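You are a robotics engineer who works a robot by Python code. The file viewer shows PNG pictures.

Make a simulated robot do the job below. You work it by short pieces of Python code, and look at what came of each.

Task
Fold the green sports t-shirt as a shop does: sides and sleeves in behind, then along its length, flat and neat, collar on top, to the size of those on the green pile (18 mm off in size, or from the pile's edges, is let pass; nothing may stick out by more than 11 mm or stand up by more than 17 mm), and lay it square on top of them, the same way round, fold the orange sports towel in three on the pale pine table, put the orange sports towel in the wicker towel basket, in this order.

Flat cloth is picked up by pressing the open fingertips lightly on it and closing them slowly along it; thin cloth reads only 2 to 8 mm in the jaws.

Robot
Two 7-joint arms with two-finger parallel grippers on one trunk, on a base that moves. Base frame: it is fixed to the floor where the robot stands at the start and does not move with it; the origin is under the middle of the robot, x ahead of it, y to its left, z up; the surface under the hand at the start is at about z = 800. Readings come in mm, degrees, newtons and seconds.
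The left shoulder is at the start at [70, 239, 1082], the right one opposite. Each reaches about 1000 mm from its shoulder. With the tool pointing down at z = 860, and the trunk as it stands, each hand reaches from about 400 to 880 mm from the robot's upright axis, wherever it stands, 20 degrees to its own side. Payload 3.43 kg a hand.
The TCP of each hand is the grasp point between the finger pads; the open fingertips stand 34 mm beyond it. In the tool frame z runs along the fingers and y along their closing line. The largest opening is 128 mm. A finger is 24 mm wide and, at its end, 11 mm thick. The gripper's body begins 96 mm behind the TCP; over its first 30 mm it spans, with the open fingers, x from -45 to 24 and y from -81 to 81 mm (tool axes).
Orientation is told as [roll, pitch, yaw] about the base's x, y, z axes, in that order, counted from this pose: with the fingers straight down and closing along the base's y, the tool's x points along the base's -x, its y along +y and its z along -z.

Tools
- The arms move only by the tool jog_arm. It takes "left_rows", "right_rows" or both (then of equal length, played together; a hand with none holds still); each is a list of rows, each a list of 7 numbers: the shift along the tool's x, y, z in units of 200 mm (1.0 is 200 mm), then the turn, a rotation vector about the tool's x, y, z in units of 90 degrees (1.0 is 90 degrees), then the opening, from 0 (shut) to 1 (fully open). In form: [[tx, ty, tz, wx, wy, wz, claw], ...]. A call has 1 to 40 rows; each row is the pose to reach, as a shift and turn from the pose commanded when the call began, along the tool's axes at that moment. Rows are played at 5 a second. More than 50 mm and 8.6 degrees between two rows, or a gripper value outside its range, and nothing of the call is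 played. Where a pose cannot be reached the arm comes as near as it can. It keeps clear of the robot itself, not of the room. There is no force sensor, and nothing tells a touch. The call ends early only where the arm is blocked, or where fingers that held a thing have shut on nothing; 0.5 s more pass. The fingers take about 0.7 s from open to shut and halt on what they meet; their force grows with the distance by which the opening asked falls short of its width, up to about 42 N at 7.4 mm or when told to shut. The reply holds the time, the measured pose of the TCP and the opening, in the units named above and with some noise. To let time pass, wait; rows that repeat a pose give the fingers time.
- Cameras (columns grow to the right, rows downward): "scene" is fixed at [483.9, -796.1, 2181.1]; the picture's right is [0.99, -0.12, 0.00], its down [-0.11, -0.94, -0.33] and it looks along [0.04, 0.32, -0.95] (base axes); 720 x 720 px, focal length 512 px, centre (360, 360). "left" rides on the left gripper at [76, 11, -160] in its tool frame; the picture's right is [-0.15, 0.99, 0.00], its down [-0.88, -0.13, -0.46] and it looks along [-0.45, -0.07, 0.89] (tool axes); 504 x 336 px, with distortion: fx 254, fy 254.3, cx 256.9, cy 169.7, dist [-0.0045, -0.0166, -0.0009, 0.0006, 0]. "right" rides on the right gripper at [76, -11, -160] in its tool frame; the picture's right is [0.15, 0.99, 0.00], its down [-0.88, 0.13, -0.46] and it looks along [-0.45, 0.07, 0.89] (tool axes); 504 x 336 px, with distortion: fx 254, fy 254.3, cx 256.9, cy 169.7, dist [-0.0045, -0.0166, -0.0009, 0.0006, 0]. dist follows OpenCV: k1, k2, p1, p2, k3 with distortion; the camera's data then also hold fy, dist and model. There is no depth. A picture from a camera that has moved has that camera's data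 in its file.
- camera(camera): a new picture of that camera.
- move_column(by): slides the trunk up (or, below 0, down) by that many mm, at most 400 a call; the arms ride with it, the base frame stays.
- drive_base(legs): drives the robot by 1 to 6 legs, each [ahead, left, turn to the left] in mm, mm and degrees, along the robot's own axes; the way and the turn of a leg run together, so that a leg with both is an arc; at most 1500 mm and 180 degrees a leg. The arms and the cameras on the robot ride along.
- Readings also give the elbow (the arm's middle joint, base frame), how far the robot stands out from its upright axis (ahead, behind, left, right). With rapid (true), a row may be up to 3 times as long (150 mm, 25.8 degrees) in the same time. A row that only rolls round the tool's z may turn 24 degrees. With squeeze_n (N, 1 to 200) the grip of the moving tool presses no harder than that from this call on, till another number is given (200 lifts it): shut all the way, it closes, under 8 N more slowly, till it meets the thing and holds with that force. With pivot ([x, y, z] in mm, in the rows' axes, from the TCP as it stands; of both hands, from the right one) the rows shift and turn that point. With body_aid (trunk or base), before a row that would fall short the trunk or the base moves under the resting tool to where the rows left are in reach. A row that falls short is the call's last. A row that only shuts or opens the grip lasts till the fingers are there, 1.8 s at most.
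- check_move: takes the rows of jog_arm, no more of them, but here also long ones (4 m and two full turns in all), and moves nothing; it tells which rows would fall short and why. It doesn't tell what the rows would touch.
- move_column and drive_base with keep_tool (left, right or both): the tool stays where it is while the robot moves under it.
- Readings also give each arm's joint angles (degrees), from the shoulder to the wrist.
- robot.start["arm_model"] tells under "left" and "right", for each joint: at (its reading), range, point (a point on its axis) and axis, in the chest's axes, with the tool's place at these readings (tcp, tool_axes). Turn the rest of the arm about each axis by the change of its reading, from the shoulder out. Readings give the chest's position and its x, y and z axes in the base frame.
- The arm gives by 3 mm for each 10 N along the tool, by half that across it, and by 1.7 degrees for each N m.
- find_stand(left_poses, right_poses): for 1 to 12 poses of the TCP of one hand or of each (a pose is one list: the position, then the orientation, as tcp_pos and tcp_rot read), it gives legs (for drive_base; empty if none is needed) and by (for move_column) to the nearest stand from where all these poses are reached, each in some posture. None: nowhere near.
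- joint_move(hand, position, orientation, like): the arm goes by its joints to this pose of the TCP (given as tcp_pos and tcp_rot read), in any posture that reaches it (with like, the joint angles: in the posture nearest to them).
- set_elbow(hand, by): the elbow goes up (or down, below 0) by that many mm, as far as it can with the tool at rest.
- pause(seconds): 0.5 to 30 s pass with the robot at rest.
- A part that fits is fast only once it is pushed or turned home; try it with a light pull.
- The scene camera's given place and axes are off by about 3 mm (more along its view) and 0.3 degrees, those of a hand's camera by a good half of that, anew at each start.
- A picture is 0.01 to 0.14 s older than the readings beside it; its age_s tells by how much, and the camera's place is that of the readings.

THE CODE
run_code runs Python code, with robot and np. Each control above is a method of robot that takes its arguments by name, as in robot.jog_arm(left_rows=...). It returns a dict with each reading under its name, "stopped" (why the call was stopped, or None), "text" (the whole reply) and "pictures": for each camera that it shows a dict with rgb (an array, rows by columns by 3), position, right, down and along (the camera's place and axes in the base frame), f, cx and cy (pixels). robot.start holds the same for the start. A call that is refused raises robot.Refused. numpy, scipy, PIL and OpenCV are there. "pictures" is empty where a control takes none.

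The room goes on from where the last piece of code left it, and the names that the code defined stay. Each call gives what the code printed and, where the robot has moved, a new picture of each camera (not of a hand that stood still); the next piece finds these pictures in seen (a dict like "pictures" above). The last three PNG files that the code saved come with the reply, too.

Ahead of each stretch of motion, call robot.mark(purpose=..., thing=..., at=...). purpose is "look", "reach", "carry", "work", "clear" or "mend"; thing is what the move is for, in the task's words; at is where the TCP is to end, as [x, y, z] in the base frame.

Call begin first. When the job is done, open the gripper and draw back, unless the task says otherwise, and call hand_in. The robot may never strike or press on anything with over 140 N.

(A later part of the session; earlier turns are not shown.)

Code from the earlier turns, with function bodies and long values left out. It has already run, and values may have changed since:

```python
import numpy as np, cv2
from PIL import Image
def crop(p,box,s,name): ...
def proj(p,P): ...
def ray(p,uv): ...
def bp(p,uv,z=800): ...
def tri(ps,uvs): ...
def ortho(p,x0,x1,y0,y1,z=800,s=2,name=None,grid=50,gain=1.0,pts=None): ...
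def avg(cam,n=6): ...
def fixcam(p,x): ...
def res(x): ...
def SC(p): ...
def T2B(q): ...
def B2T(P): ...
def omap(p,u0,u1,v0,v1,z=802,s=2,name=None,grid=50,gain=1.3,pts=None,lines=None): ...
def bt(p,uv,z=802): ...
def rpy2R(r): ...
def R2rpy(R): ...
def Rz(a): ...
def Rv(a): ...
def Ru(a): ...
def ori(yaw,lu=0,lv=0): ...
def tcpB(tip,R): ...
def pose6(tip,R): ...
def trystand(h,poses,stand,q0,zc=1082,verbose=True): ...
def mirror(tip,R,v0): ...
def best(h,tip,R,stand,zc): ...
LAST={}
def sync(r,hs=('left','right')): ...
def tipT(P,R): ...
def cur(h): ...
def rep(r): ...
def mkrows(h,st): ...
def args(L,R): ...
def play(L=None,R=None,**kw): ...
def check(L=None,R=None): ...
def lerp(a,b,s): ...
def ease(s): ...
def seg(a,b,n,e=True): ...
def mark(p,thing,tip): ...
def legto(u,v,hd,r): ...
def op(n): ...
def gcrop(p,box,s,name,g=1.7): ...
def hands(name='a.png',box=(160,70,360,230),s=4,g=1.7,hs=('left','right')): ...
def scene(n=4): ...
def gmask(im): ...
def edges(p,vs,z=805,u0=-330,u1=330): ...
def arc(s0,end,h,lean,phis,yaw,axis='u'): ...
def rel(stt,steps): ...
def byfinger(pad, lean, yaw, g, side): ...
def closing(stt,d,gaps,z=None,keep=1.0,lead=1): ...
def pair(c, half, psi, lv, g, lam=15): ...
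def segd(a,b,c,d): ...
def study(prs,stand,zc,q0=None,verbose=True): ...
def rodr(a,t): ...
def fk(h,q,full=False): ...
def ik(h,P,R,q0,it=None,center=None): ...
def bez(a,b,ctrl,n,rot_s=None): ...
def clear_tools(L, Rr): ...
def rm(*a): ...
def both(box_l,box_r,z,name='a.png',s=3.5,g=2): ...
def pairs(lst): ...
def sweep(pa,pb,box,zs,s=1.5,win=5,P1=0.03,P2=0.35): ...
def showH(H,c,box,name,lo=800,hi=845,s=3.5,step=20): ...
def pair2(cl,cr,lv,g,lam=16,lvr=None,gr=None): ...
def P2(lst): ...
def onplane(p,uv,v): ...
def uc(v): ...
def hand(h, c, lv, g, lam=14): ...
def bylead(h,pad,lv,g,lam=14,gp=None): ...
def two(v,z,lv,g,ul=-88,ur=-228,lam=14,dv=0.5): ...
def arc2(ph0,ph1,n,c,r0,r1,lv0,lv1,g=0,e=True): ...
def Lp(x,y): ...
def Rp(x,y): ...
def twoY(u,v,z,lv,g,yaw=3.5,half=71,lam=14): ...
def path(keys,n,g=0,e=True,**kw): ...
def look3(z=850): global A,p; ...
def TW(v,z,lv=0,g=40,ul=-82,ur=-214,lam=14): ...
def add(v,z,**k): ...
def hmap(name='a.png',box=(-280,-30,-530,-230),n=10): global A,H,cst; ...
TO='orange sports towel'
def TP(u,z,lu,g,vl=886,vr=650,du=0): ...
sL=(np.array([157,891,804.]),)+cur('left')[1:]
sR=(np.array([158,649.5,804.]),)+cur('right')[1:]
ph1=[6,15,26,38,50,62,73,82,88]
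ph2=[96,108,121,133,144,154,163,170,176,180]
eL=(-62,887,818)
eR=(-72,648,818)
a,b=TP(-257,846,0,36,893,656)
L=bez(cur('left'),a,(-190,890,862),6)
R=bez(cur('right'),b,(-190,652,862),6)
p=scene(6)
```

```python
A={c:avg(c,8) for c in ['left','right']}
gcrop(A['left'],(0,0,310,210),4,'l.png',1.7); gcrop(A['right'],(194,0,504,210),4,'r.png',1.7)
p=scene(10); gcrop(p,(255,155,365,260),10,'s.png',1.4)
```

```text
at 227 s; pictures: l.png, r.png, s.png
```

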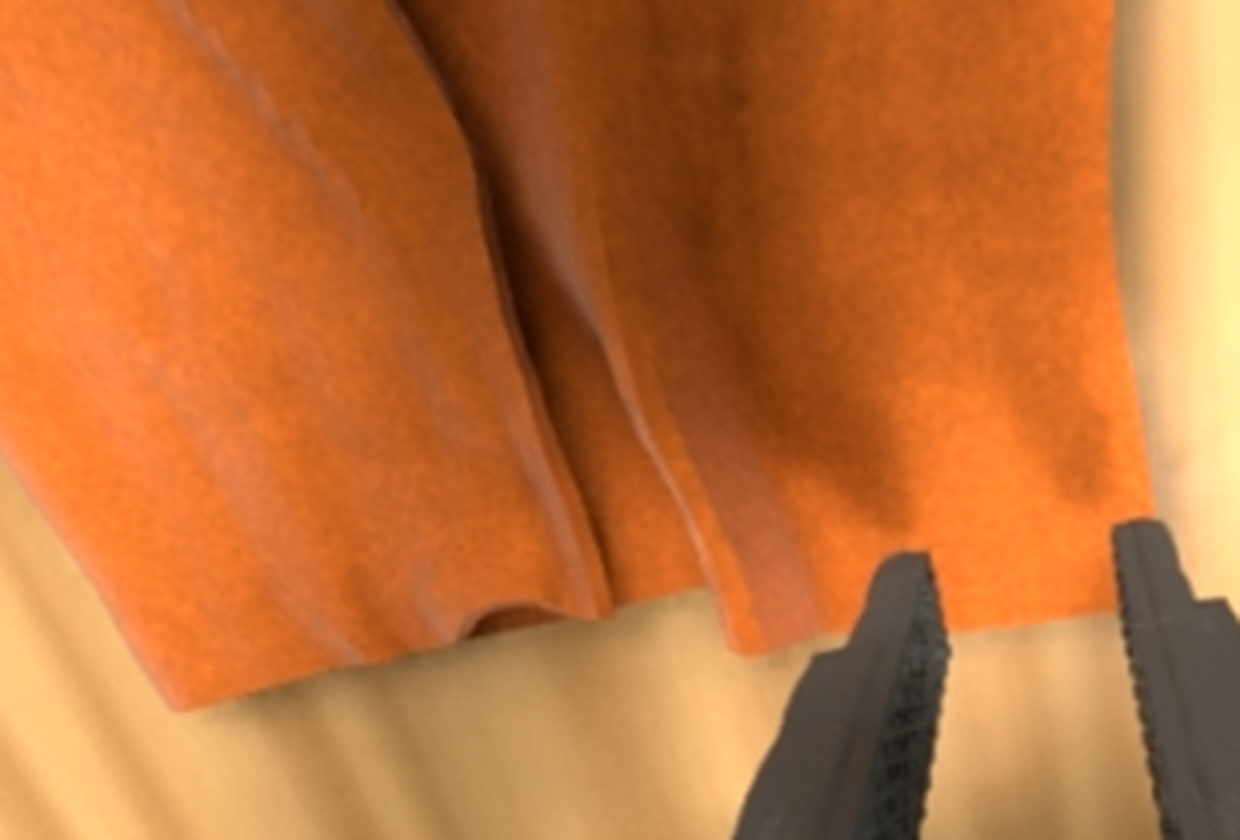

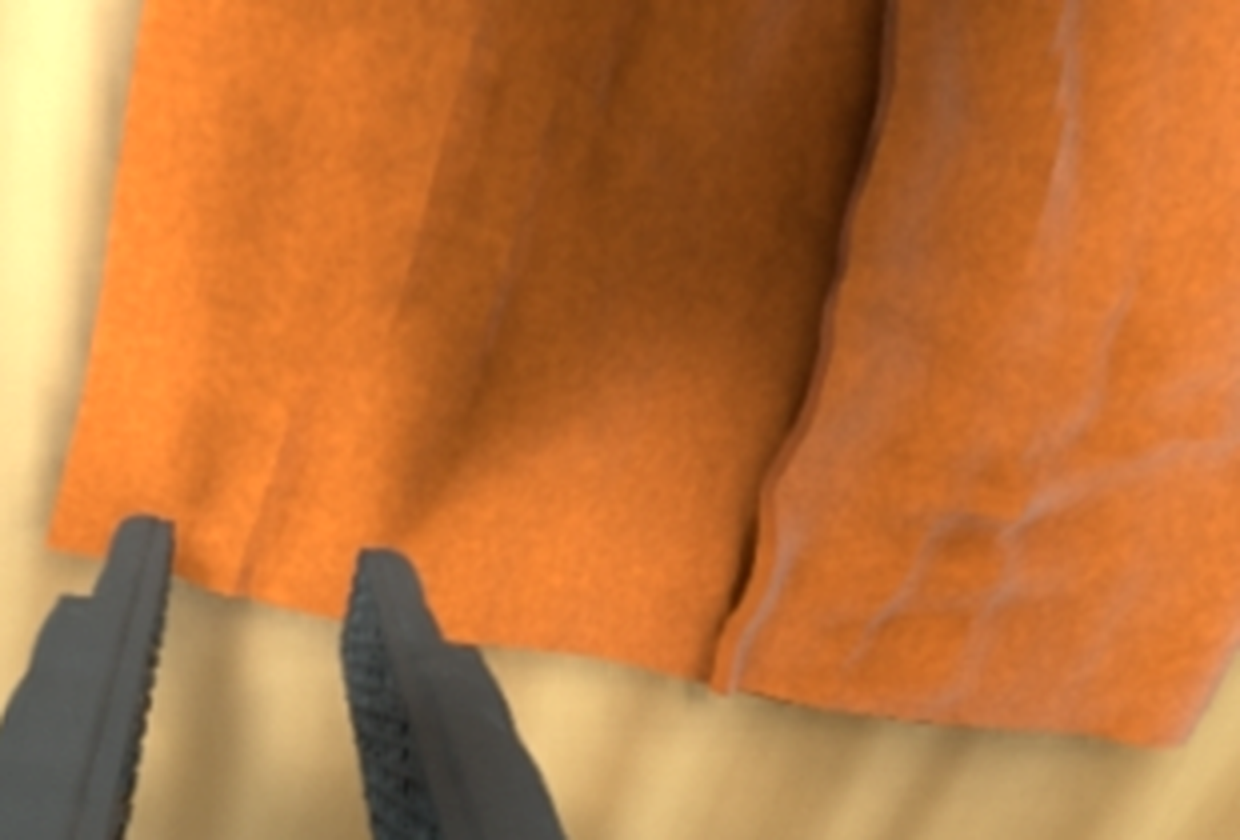

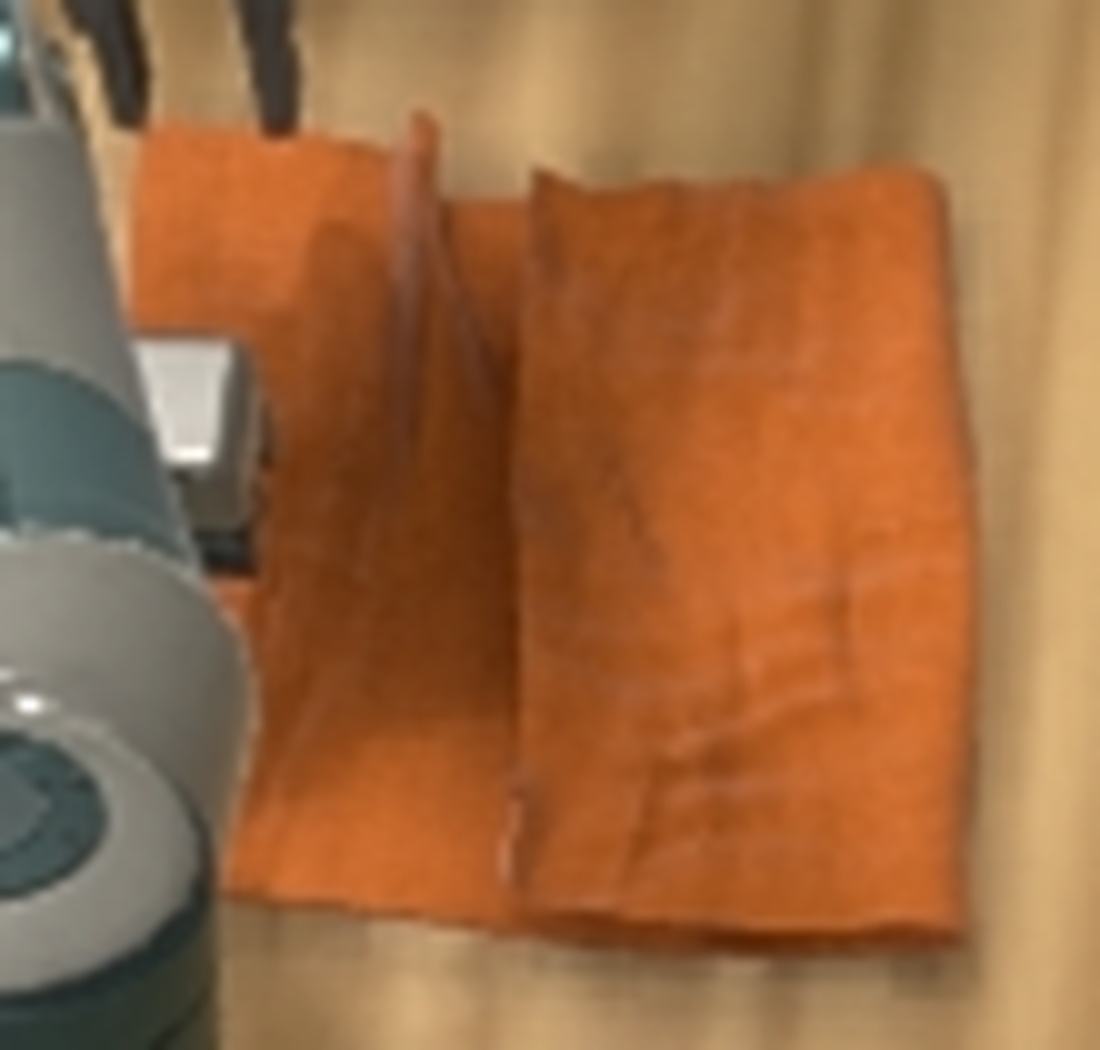

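```python
for nm,h,a,b in [('flapL','left',(151,153.5),(309,172.2)),('foldL','left',(45,177),(349,173)),('ridge','left',(185,163),(297.2,166.5)),('flapR','right',(372.7,172.4),(305.3,246.5)),('foldR','right',(490,186),(351,247.5))]:
    X,e=tri([A[h],p],[a,b]); print(nm,B2T(X).round(0),np.round(e,1),[bt(A[h],a,z)[:2].round(0) for z in (804,810,816)], bt(p,b,810)[:2].round(0))
print(bt(A['right'],(206,137),803), bt(A['left'],(288,125),803), bt(A['left'],(278,152),803))
omap(A['left'],-320,20,760,940,z=809,s=3,name='l.png',grid=20,gain=1.5); omap(A['right'],-320,20,600,780,z=809,s=3,name='r.png',grid=20,gain=1.5)
Image.fromarray(np.vstack([op('l.png'),op('r.png')[60:]])).save('c.png'); rm('l.png','r.png')
```

```text
flapL [-150.  902.  815.] [0.9 0.9] [array([-145.,  905.]), array([-148.,  903.]), array([-152.,  900.])] [-151.  907.]
foldL [-22. 914. 806.] [0.2 0.2] [array([-21., 915.]), array([-27., 912.]), array([-33., 910.])] [-22. 911.]
ridge [-187.  909.  831.] [0.5 0.5] [array([-177.,  920.]), array([-179.,  917.]), array([-182.,  915.])] [-191.  927.]
flapR [-137.  631.  815.] [0.7 0.7] [array([-130.,  627.]), array([-133.,  629.]), array([-137.,  632.])] [-138.  634.]
foldR [ -0. 634. 812.] [2.8 2.8] [array([  6., 629.]), array([ -1., 632.]), array([ -8., 635.])] [  1. 638.]
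[-305.5  639.9  803. ] [-286.5  895.   803. ] [-273.9  921.8  803. ]
at 227 s; pictures: c.png
```

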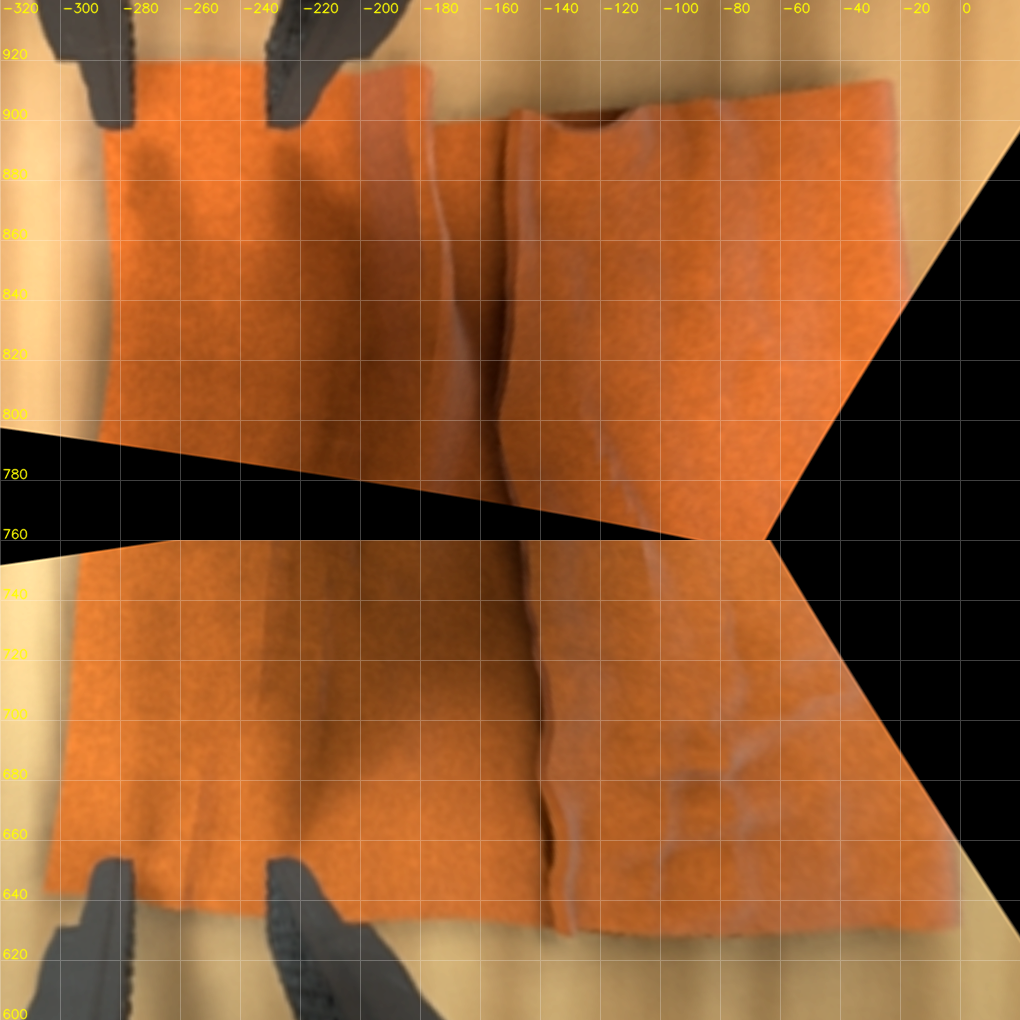

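```python
gL=(-263,895); gR=(-279.5,661)
def G(h,uv,z,g,lu=0,dy=0): return (np.array([uv[0],uv[1],z],float),Rz(dy)@ori(90 if h=='left' else -90,lu),g)
L=[G('left',gL,z,36,dy=-2) for z in (828,812,805,801.5)]; R=[G('right',gR,z,36,dy=-3) for z in (828,812,805,801.5)]
check(L,R)
q0={'left':LAST['left_joint angles'],'right':LAST['right_joint angles']}
_=study([(L[-1],R[-1])],(-636,790,0.7),1185,q0=q0)
```

```text
every row is in reach
(-636, 790, 0.7) 1185
 l e0 m7 [  84   29 -106  137 -108   81   17] r e0 m2 [  86   34 -110  142 -110   79   24] cl139
at 227 s; pictures: scene
```

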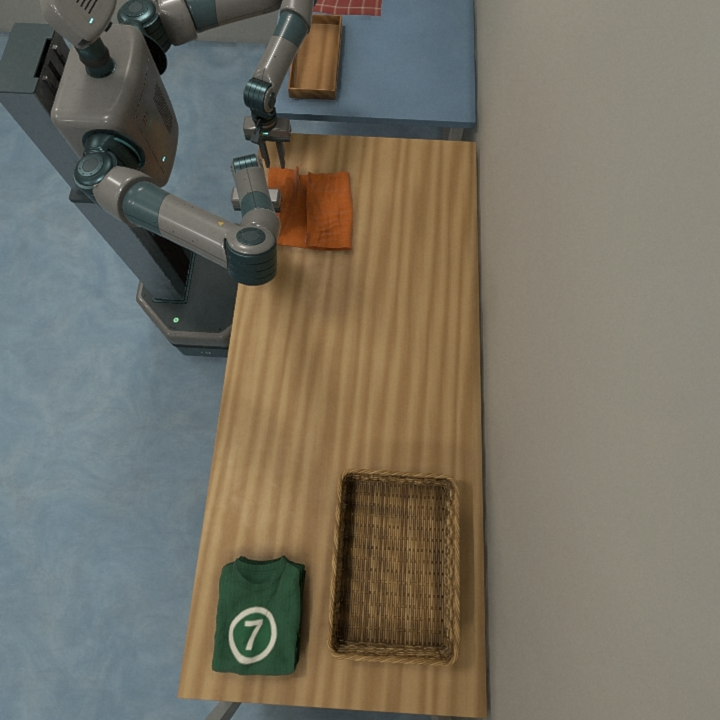

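```python
L=[G('left',gL,z,36,dy=-2) for z in (828,812,805,801.5)]; R=[G('right',gR,z,36,dy=-3) for z in (828,812,805,801.5)]
gaps=[30,24,18,12,6,0]
L+=closing(L[-1],(1,0,0),gaps); R+=closing(R[-1],(1,0,0),gaps)
mark('reach',TO,(-256,778,801))
r=play(L,R)
A={c:avg(c,4) for c in ['left','right']}
gcrop(A['left'],(170,60,340,190),5,'l.png',1.8); gcrop(A['right'],(180,60,350,190),5,'r.png',1.8)
Image.fromarray(np.hstack([op('l.png'),op('r.png')])).save('a.png'); rm('l.png','r.png')
```

```text
t 234.6 base [-636.1  790.4] 0.7 chest z 1184.9
  left tip [-248.3  894.4  803.8] cmd [-247.5  895.   801.5] rpy [ 0.3  0.5 87.9] gap 8.3 q [  88.   30. -109.  135. -106.   77.   15.]
  right tip [-265.6  661.6  804.5] cmd [-264.   661.   801.5] rpy [ -0.3   0.  -92.9] gap 5.5 q [  95.   31. -119.  140. -108.   70.   25.]
at 235 s; pictures: scene, right, left, a.png
```

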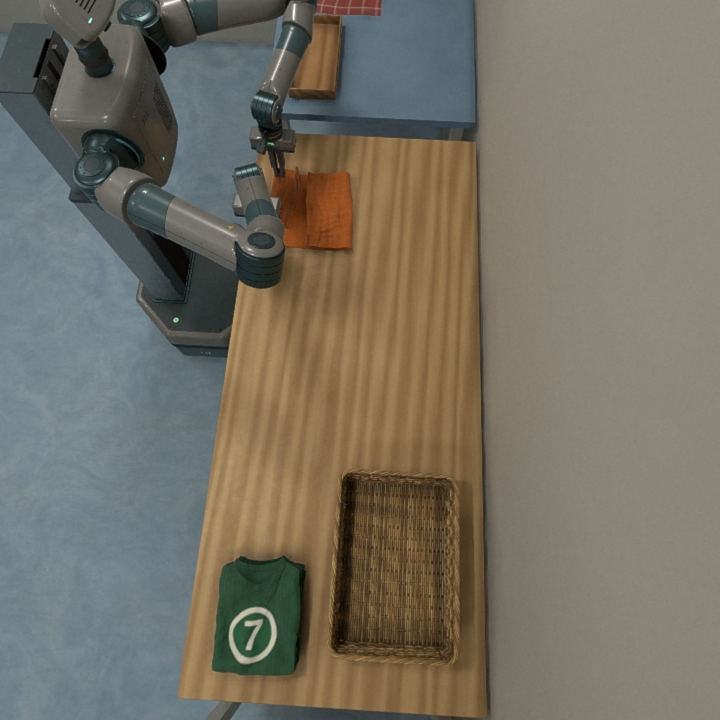

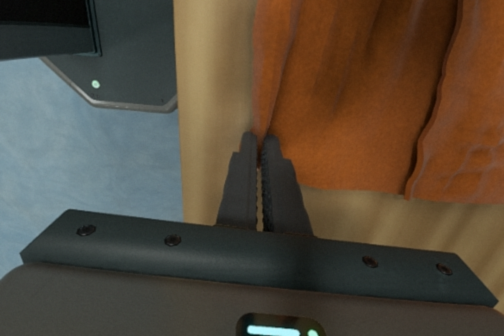

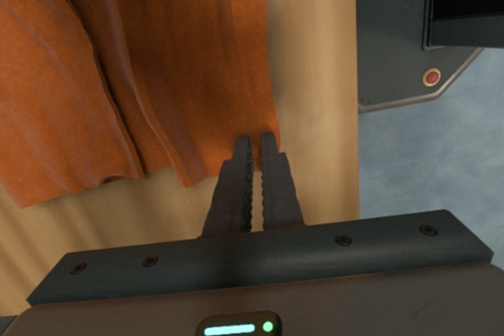

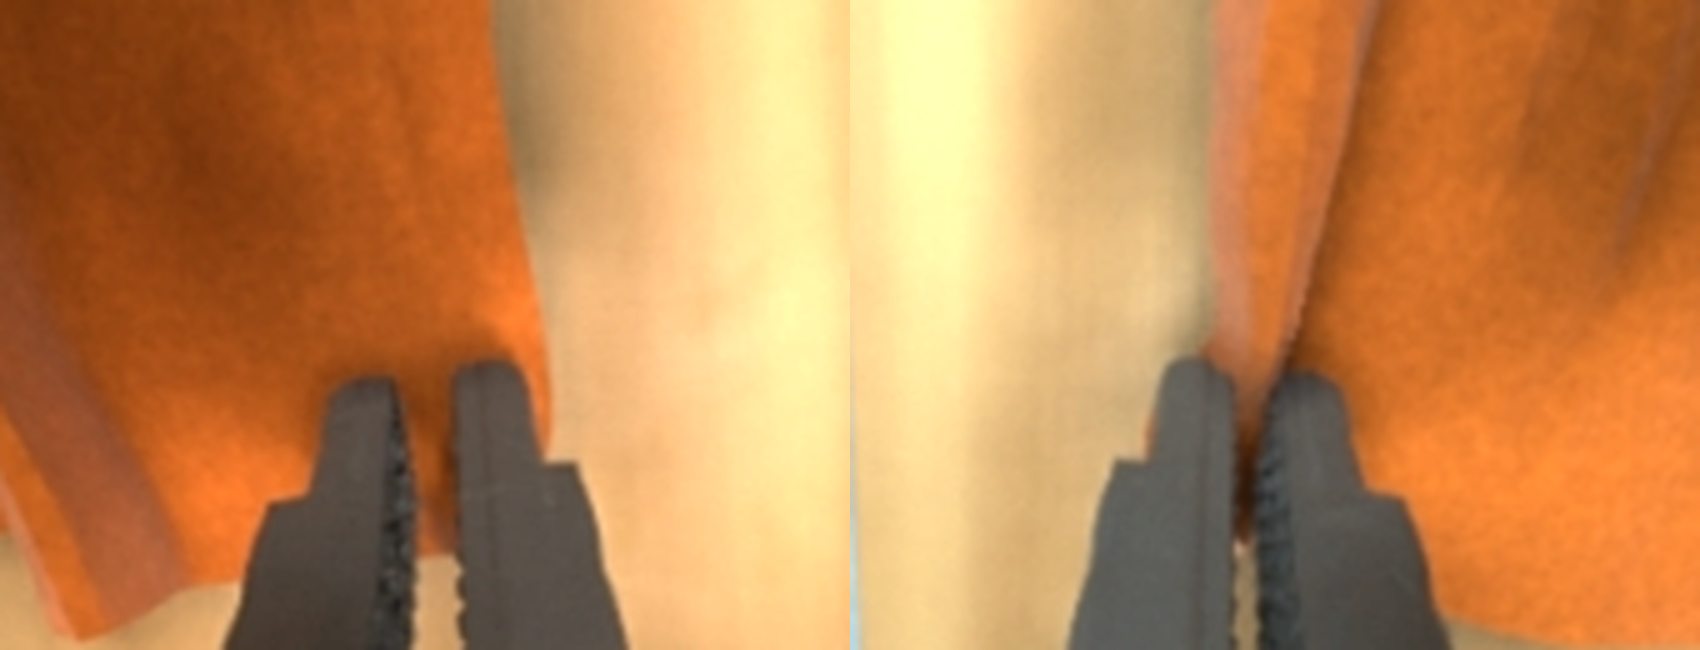

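```python
L=[];R=[]
for (ul,ur,z,s) in [(-247.5,-264,805,0),(-247,-263,812,0.02),(-245,-258,828,0.08),(-238,-247,849,0.16),(-227,-231,871,0.25),(-212,-209,890,0.34),(-196,-186,903,0.43),(-183,-168,908,0.5)]:
    L.append(G('left',(ul,895-7*s),z,0,lu=36*s,dy=-2+5*s)); R.append(G('right',(ur,661-9*s),z,0,lu=36*s,dy=-3+6*s))
mark('work',TO,(-48,770,828))
r=play(L,R)
hands('c.png',box=(60,0,460,230),s=2.4,g=1.4)
p=scene(6); omap(p,-340,100,580,980,z=806,s=2,name='o.png',grid=50,gain=1.3)
```

```text
t 237.0 base [-636.1  790.4] 0.7 chest z 1184.9
  left tip [-182.9  891.1  908.2] cmd [-183.   891.5  908. ] rpy [18.   0.5 90.3] gap 5.2 q [  96.   30. -101.  113.  -70.   83.  -10.]
  right tip [-167.9  656.7  908.6] cmd [-168.   656.5  908. ] rpy [-18.1  -0.1 -90. ] gap 5.3 q [ 103.   33. -110.  112.  -67.   78.  -17.]
at 237 s; pictures: scene, right, left, c.png, o.png
```

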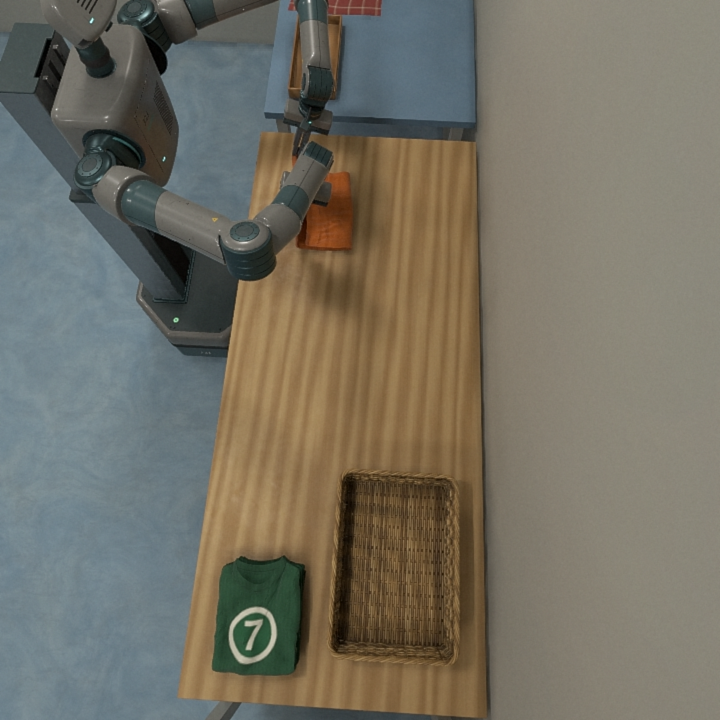

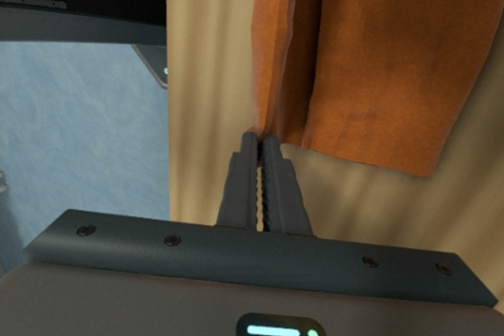

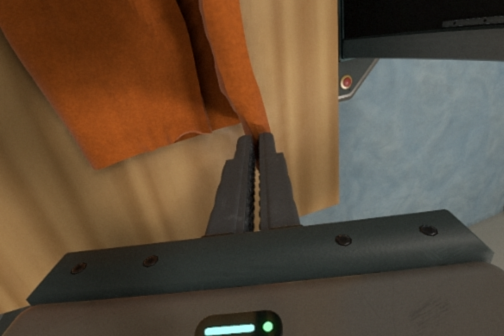

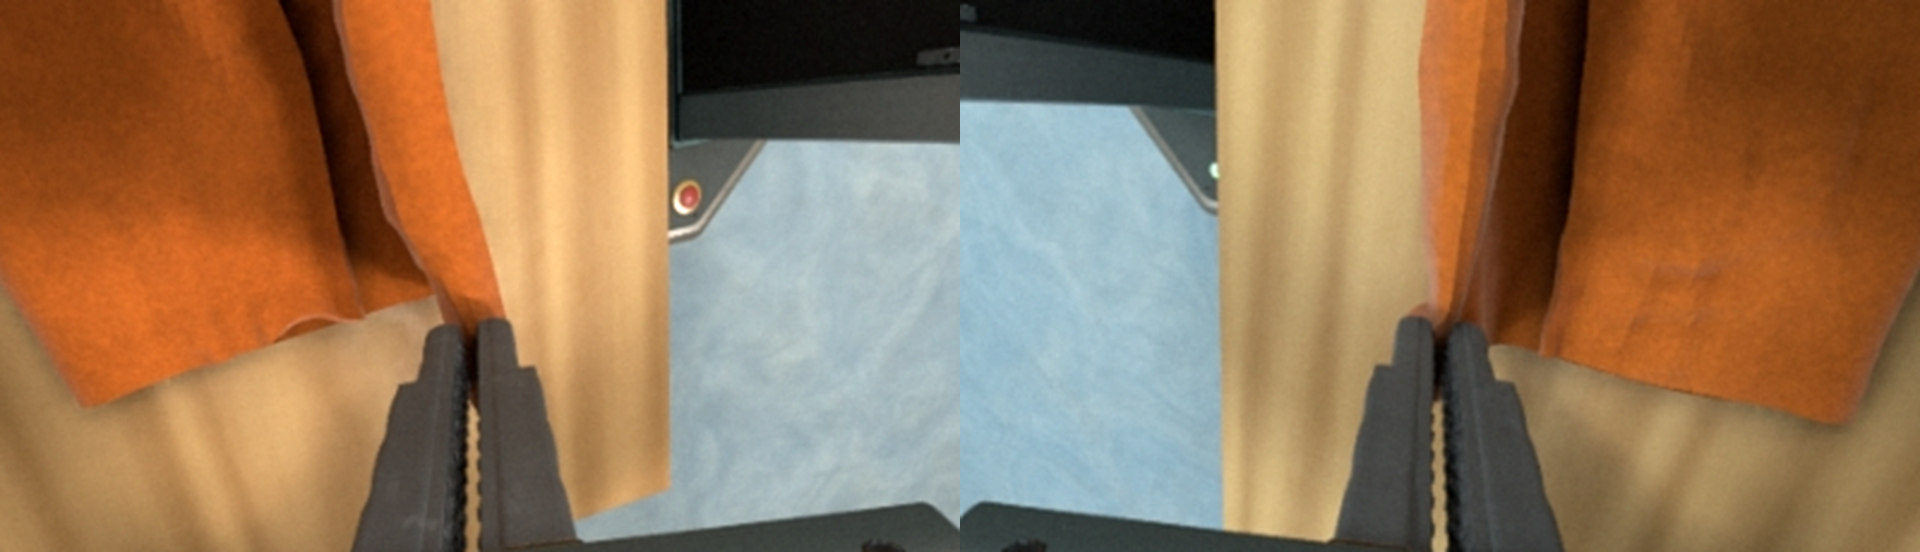

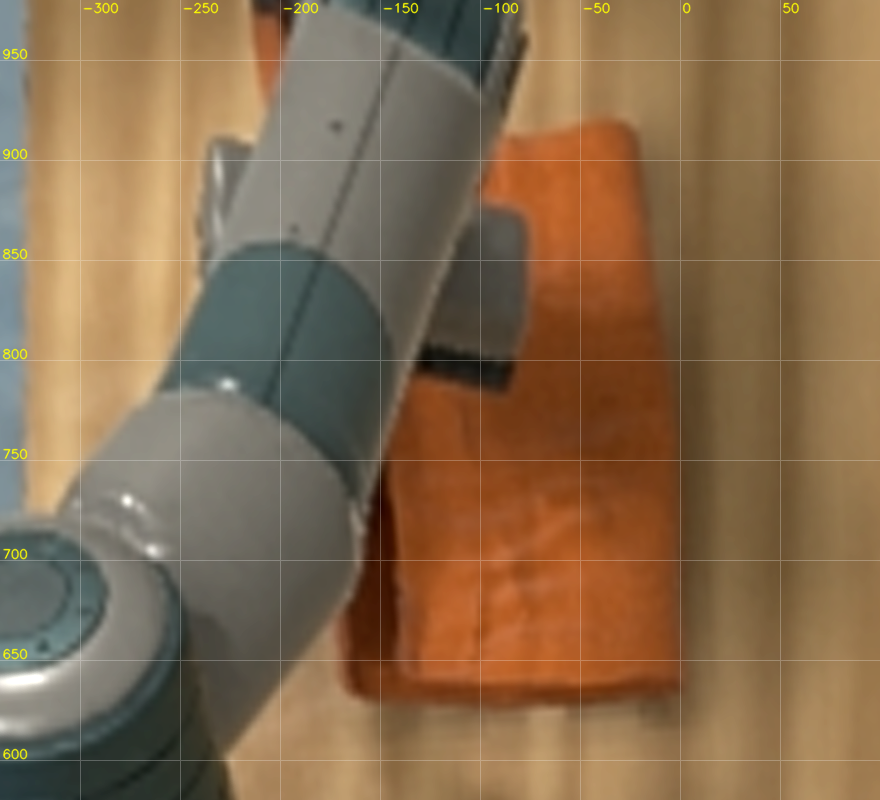

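```python
L=[];R=[]
for (ul,ur,z,s) in [(-168,-153,908,0.56),(-148,-132,905,0.64),(-126,-110,896,0.73),(-105,-89,883,0.82),(-87,-71,867,0.9),(-73,-57,851,0.96),(-64,-48,838,1),(-59,-43,830,1)]:
    L.append(G('left',(ul,895-8*s),z,0,lu=42*s,dy=-2+5*s)); R.append(G('right',(ur,661-10*s),z,0,lu=42*s,dy=-3+6*s))
r=play(L,R)
A={c:avg(c,5) for c in ['left','right']}
omap(A['left'],-220,60,760,940,z=812,s=3,name='l.png',grid=20,gain=1.5); omap(A['right'],-220,60,600,780,z=812,s=3,name='r.png',grid=20,gain=1.5)
Image.fromarray(np.vstack([op('l.png'),op('r.png')[60:]])).save('c.png'); rm('l.png','r.png')
p=scene(6); omap(p,-280,100,580,980,z=812,s=2.5,name='o.png',grid=50,gain=1.3)
```

```text
t 239.2 base [-636.1  790.4] 0.7 chest z 1185.0
  left tip [-58.7 886.7 829.4] cmd [-59. 887. 830.] rpy [42.1  0.  92.9] gap 5.1 q [  82.   12. -102.   54.  -59.  105.  -45.]
  right tip [-42.6 651.1 830.9] cmd [-43. 651. 830.] rpy [-42.1  -0.2 -87.1] gap 5.2 q [  86.   12. -112.   50.  -55.  105.  -56.]
at 239 s; pictures: scene, right, left, c.png, o.png
```

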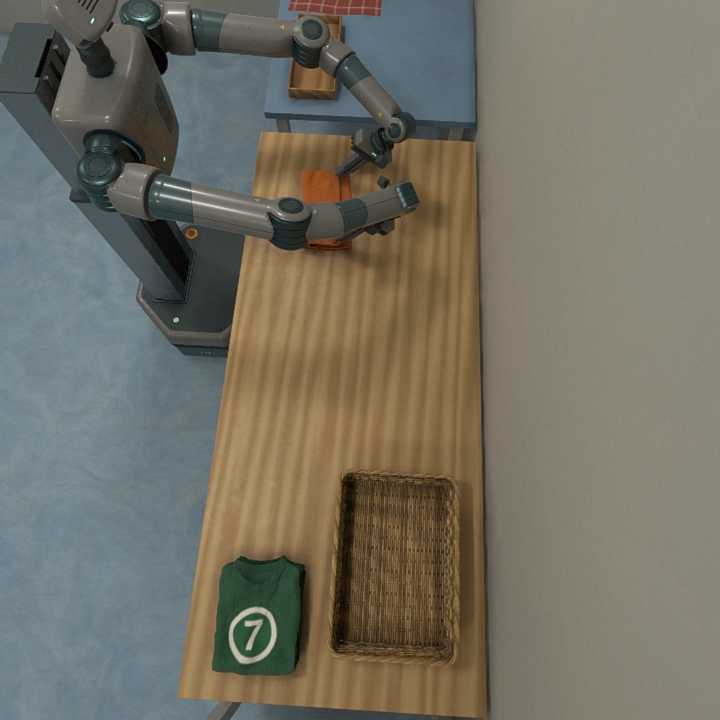

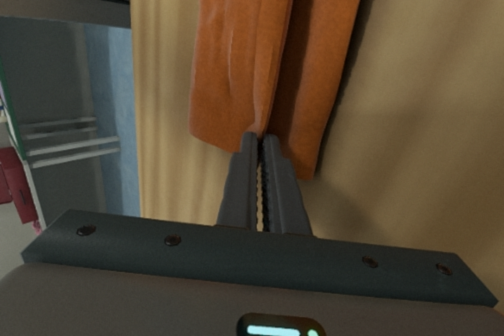

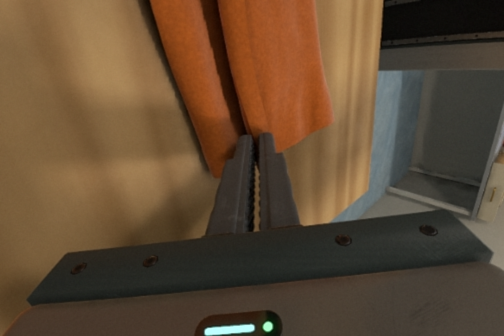

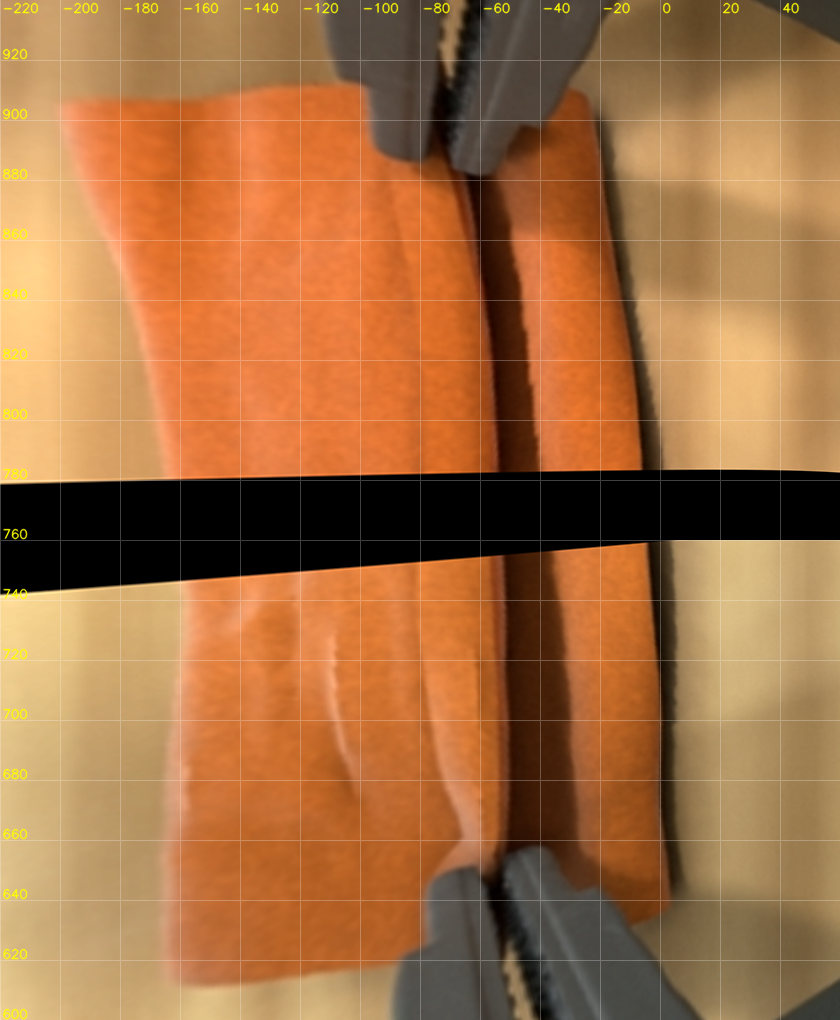

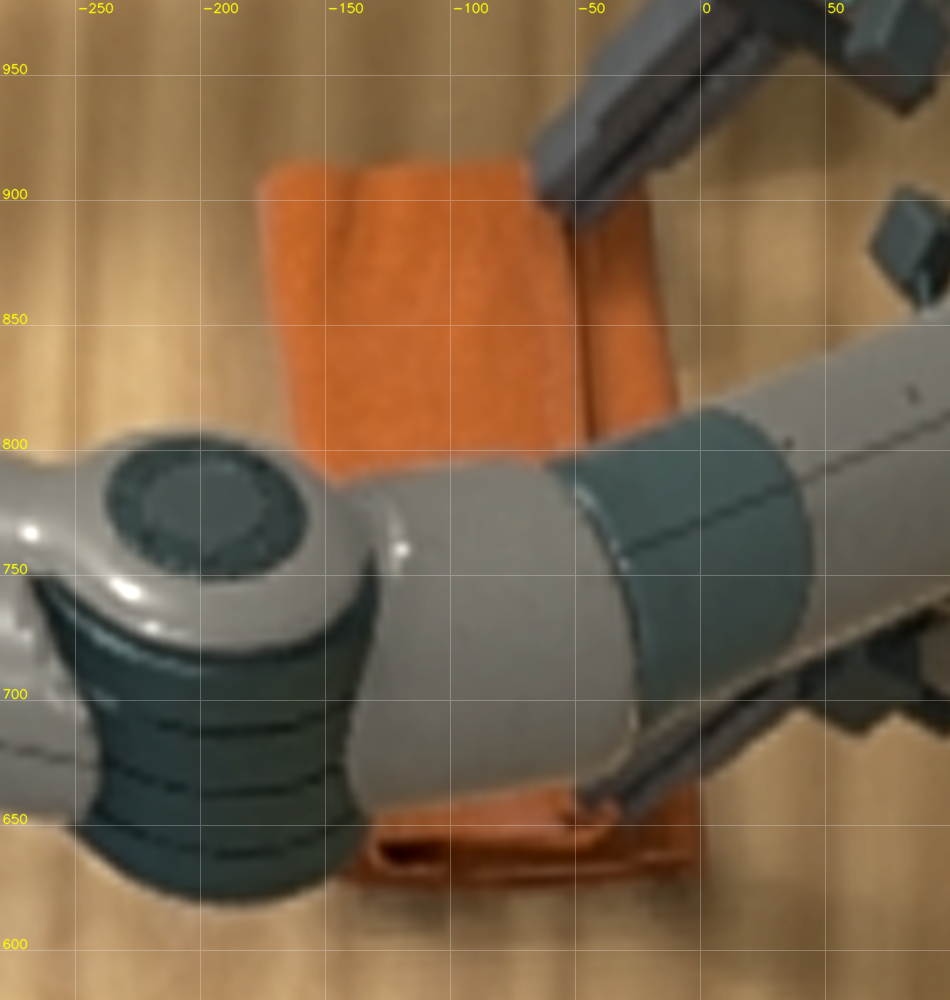

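```python
def BF(h,pad,lean,g,side,dy=3):
    t,R_,g=byfinger(pad,lean,90 if h=='left' else -90,g,side); return (t,Rz(dy)@R_,g)
L=[];R=[]
for du,z,ln,g in [(1,832,35,11),(4,832.5,27,16),(10,832,20,21),(19,831,13,25),(31,830,7,28),(44,831,3,30),(54,842,0,34),(54,862,0,38)]:
    L.append(BF('left',(-60.5+du,887,z),ln,g,-1)); R.append(BF('right',(-44.5+du,651,z),ln,g,-1))
mark('clear',TO,(20,769,862))
r=play(L,R)
def towel(z=815,u0=-220,u1=60):
    global A,p
    A={c:avg(c,5) for c in ['left','right']}
    omap(A['left'],u0,u1,760,940,z=z,s=3,name='l.png',grid=20,gain=1.5); omap(A['right'],u0,u1,600,780,z=z,s=3,name='r.png',grid=20,gain=1.5)
    Image.fromarray(np.vstack([op('l.png'),op('r.png')[60:]])).save('c.png'); rm('l.png','r.png')
    p=scene(6); omap(p,-280,100,580,980,z=z,s=2.5,name='o.png',grid=50,gain=1.3)
towel()
```

```text
t 241.4 base [-636.1  790.4] 0.7 chest z 1186.4
  left tip [ 13.2 886.9 861.6] cmd [ 12.5 887.  862. ] rpy [ 0.2  0.  93.1] gap 38.1 q [  94.   23. -104.   89.  -86.   77.  -22.]
  right tip [ 29.1 651.  862.5] cmd [ 28.5 651.  862. ] rpy [ -0.1  -0.2 -87. ] gap 38.2 q [ 100.   26. -114.   88.  -81.   71.  -34.]
at 241 s; pictures: scene, right, left, c.png, o.png
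```

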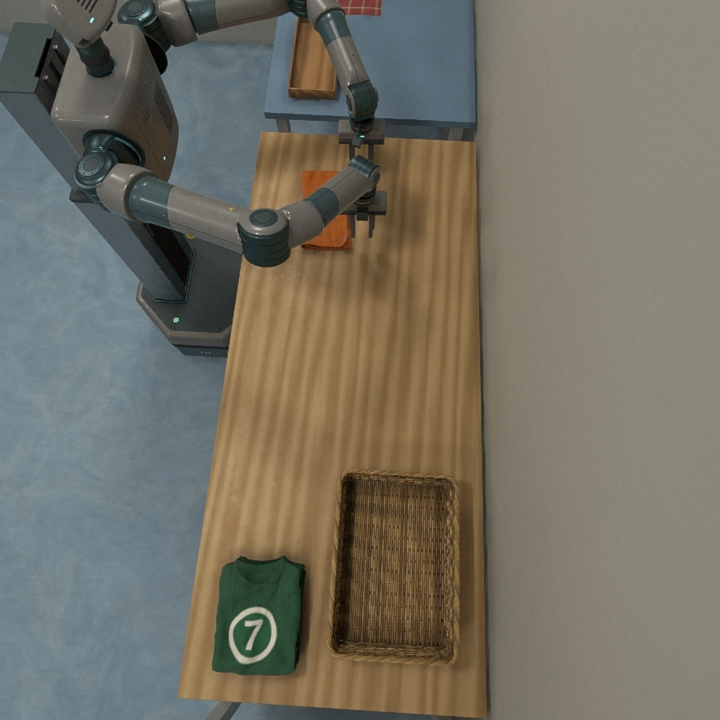

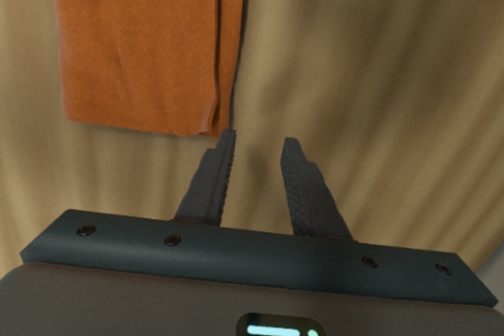

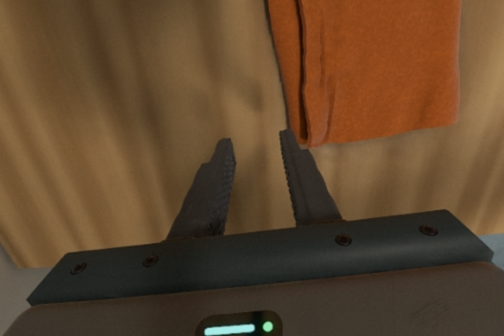

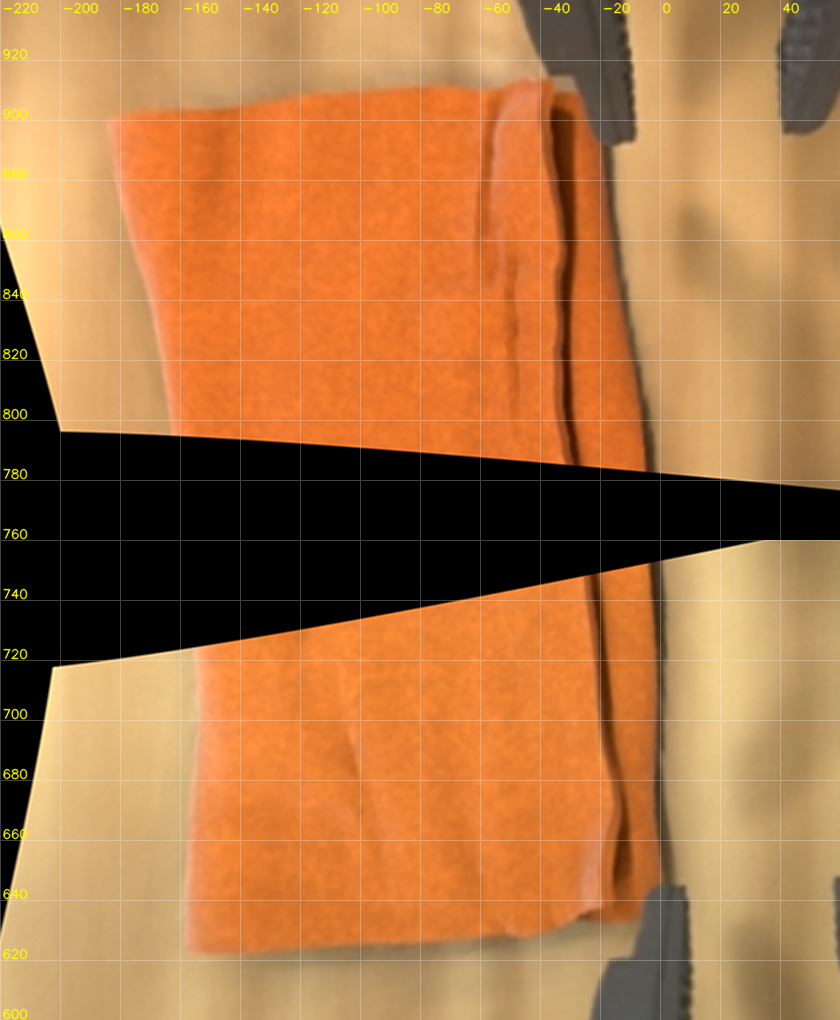

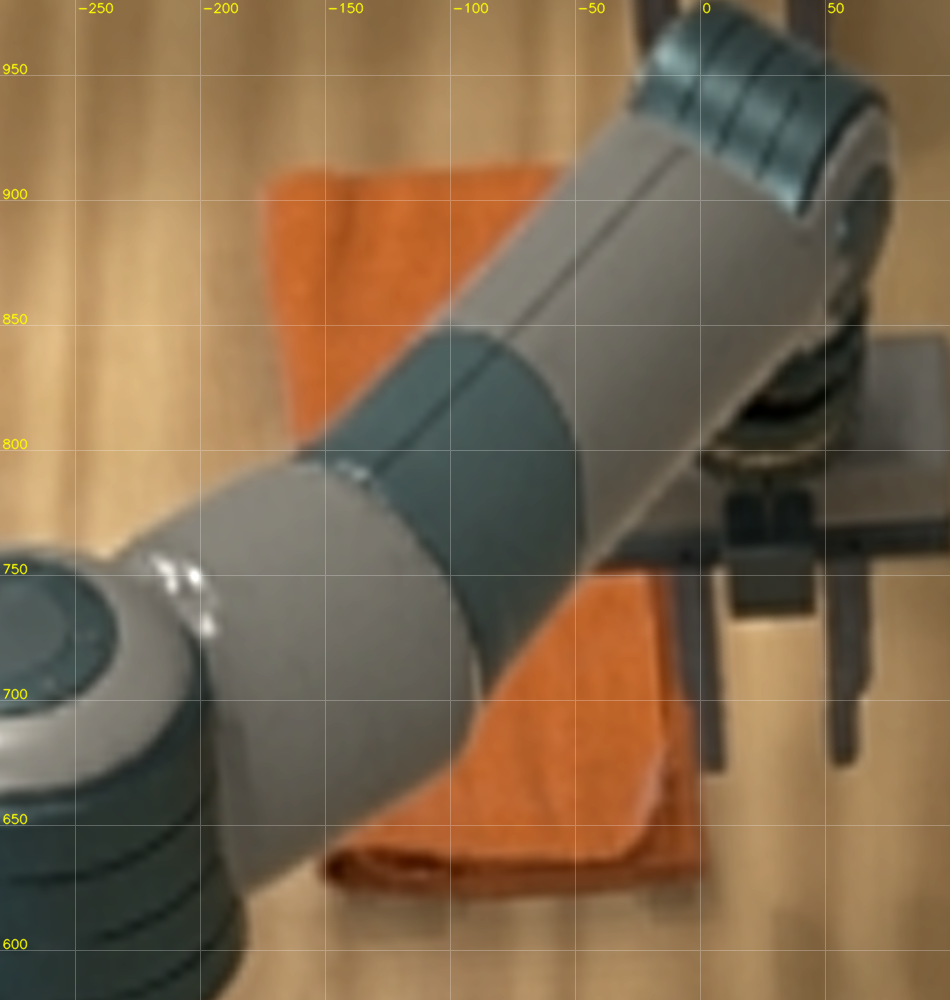

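```python
def pads(h,ui,zi,uo,zo,v,lean,g,dy=3):
    return (np.array([(ui+uo)/2,v,(zi+zo)/2]),Rz(dy)@ori(90 if h=='left' else -90,lean),g)
def seq(h,e,v,dy):
    S=[]
    for dz,du in ((44,30),(28,10),(14,2),(5,0),(0,0)):
        S.append(pads(h,e-26+du,812.5+dz,e+4+du,816+dz,v,-6.7*min(1,(60-dz)/40),30 if dz<40 else 34,dy))
    for g,gp in ((30,25),(25,20),(20,15),(15,10),(9,6),(0,5)):
        ui=e-26+(30-gp)*0.35
        S.append(pads(h,ui,812.5,ui+gp,812.5+gp*0.117,v,-6.7,g,dy))
    return S
L=seq('left',-36,888,4); R=seq('right',-16,656,3)
mark('mend',TO,(-40,772,813))
r=play(L,R)
A={c:avg(c,4) for c in ['left','right']}
gcrop(A['left'],(170,40,340,190),5,'l.png',1.8); gcrop(A['right'],(180,40,350,190),5,'r.png',1.8)
Image.fromarray(np.hstack([op('l.png'),op('r.png')])).save('a.png'); rm('l.png','r.png')
```

```text
t 244.9 base [-636.1  790.4] 0.7 chest z 1184.6
  left tip [-50.4 887.9 813. ] cmd [-50.7 888.  812.8] rpy [-6.8  0.3 93.9] gap 4.3 q [  93.   26. -110.  107. -101.   70.   -3.]
  right tip [-30.6 656.  813.8] cmd [-30.8 656.  812.8] rpy [  6.9  -0.1 -87. ] gap 3.2 q [  99.   29. -119.  106.  -97.   62.  -14.]
at 245 s; pictures: scene, right, left, a.png
```

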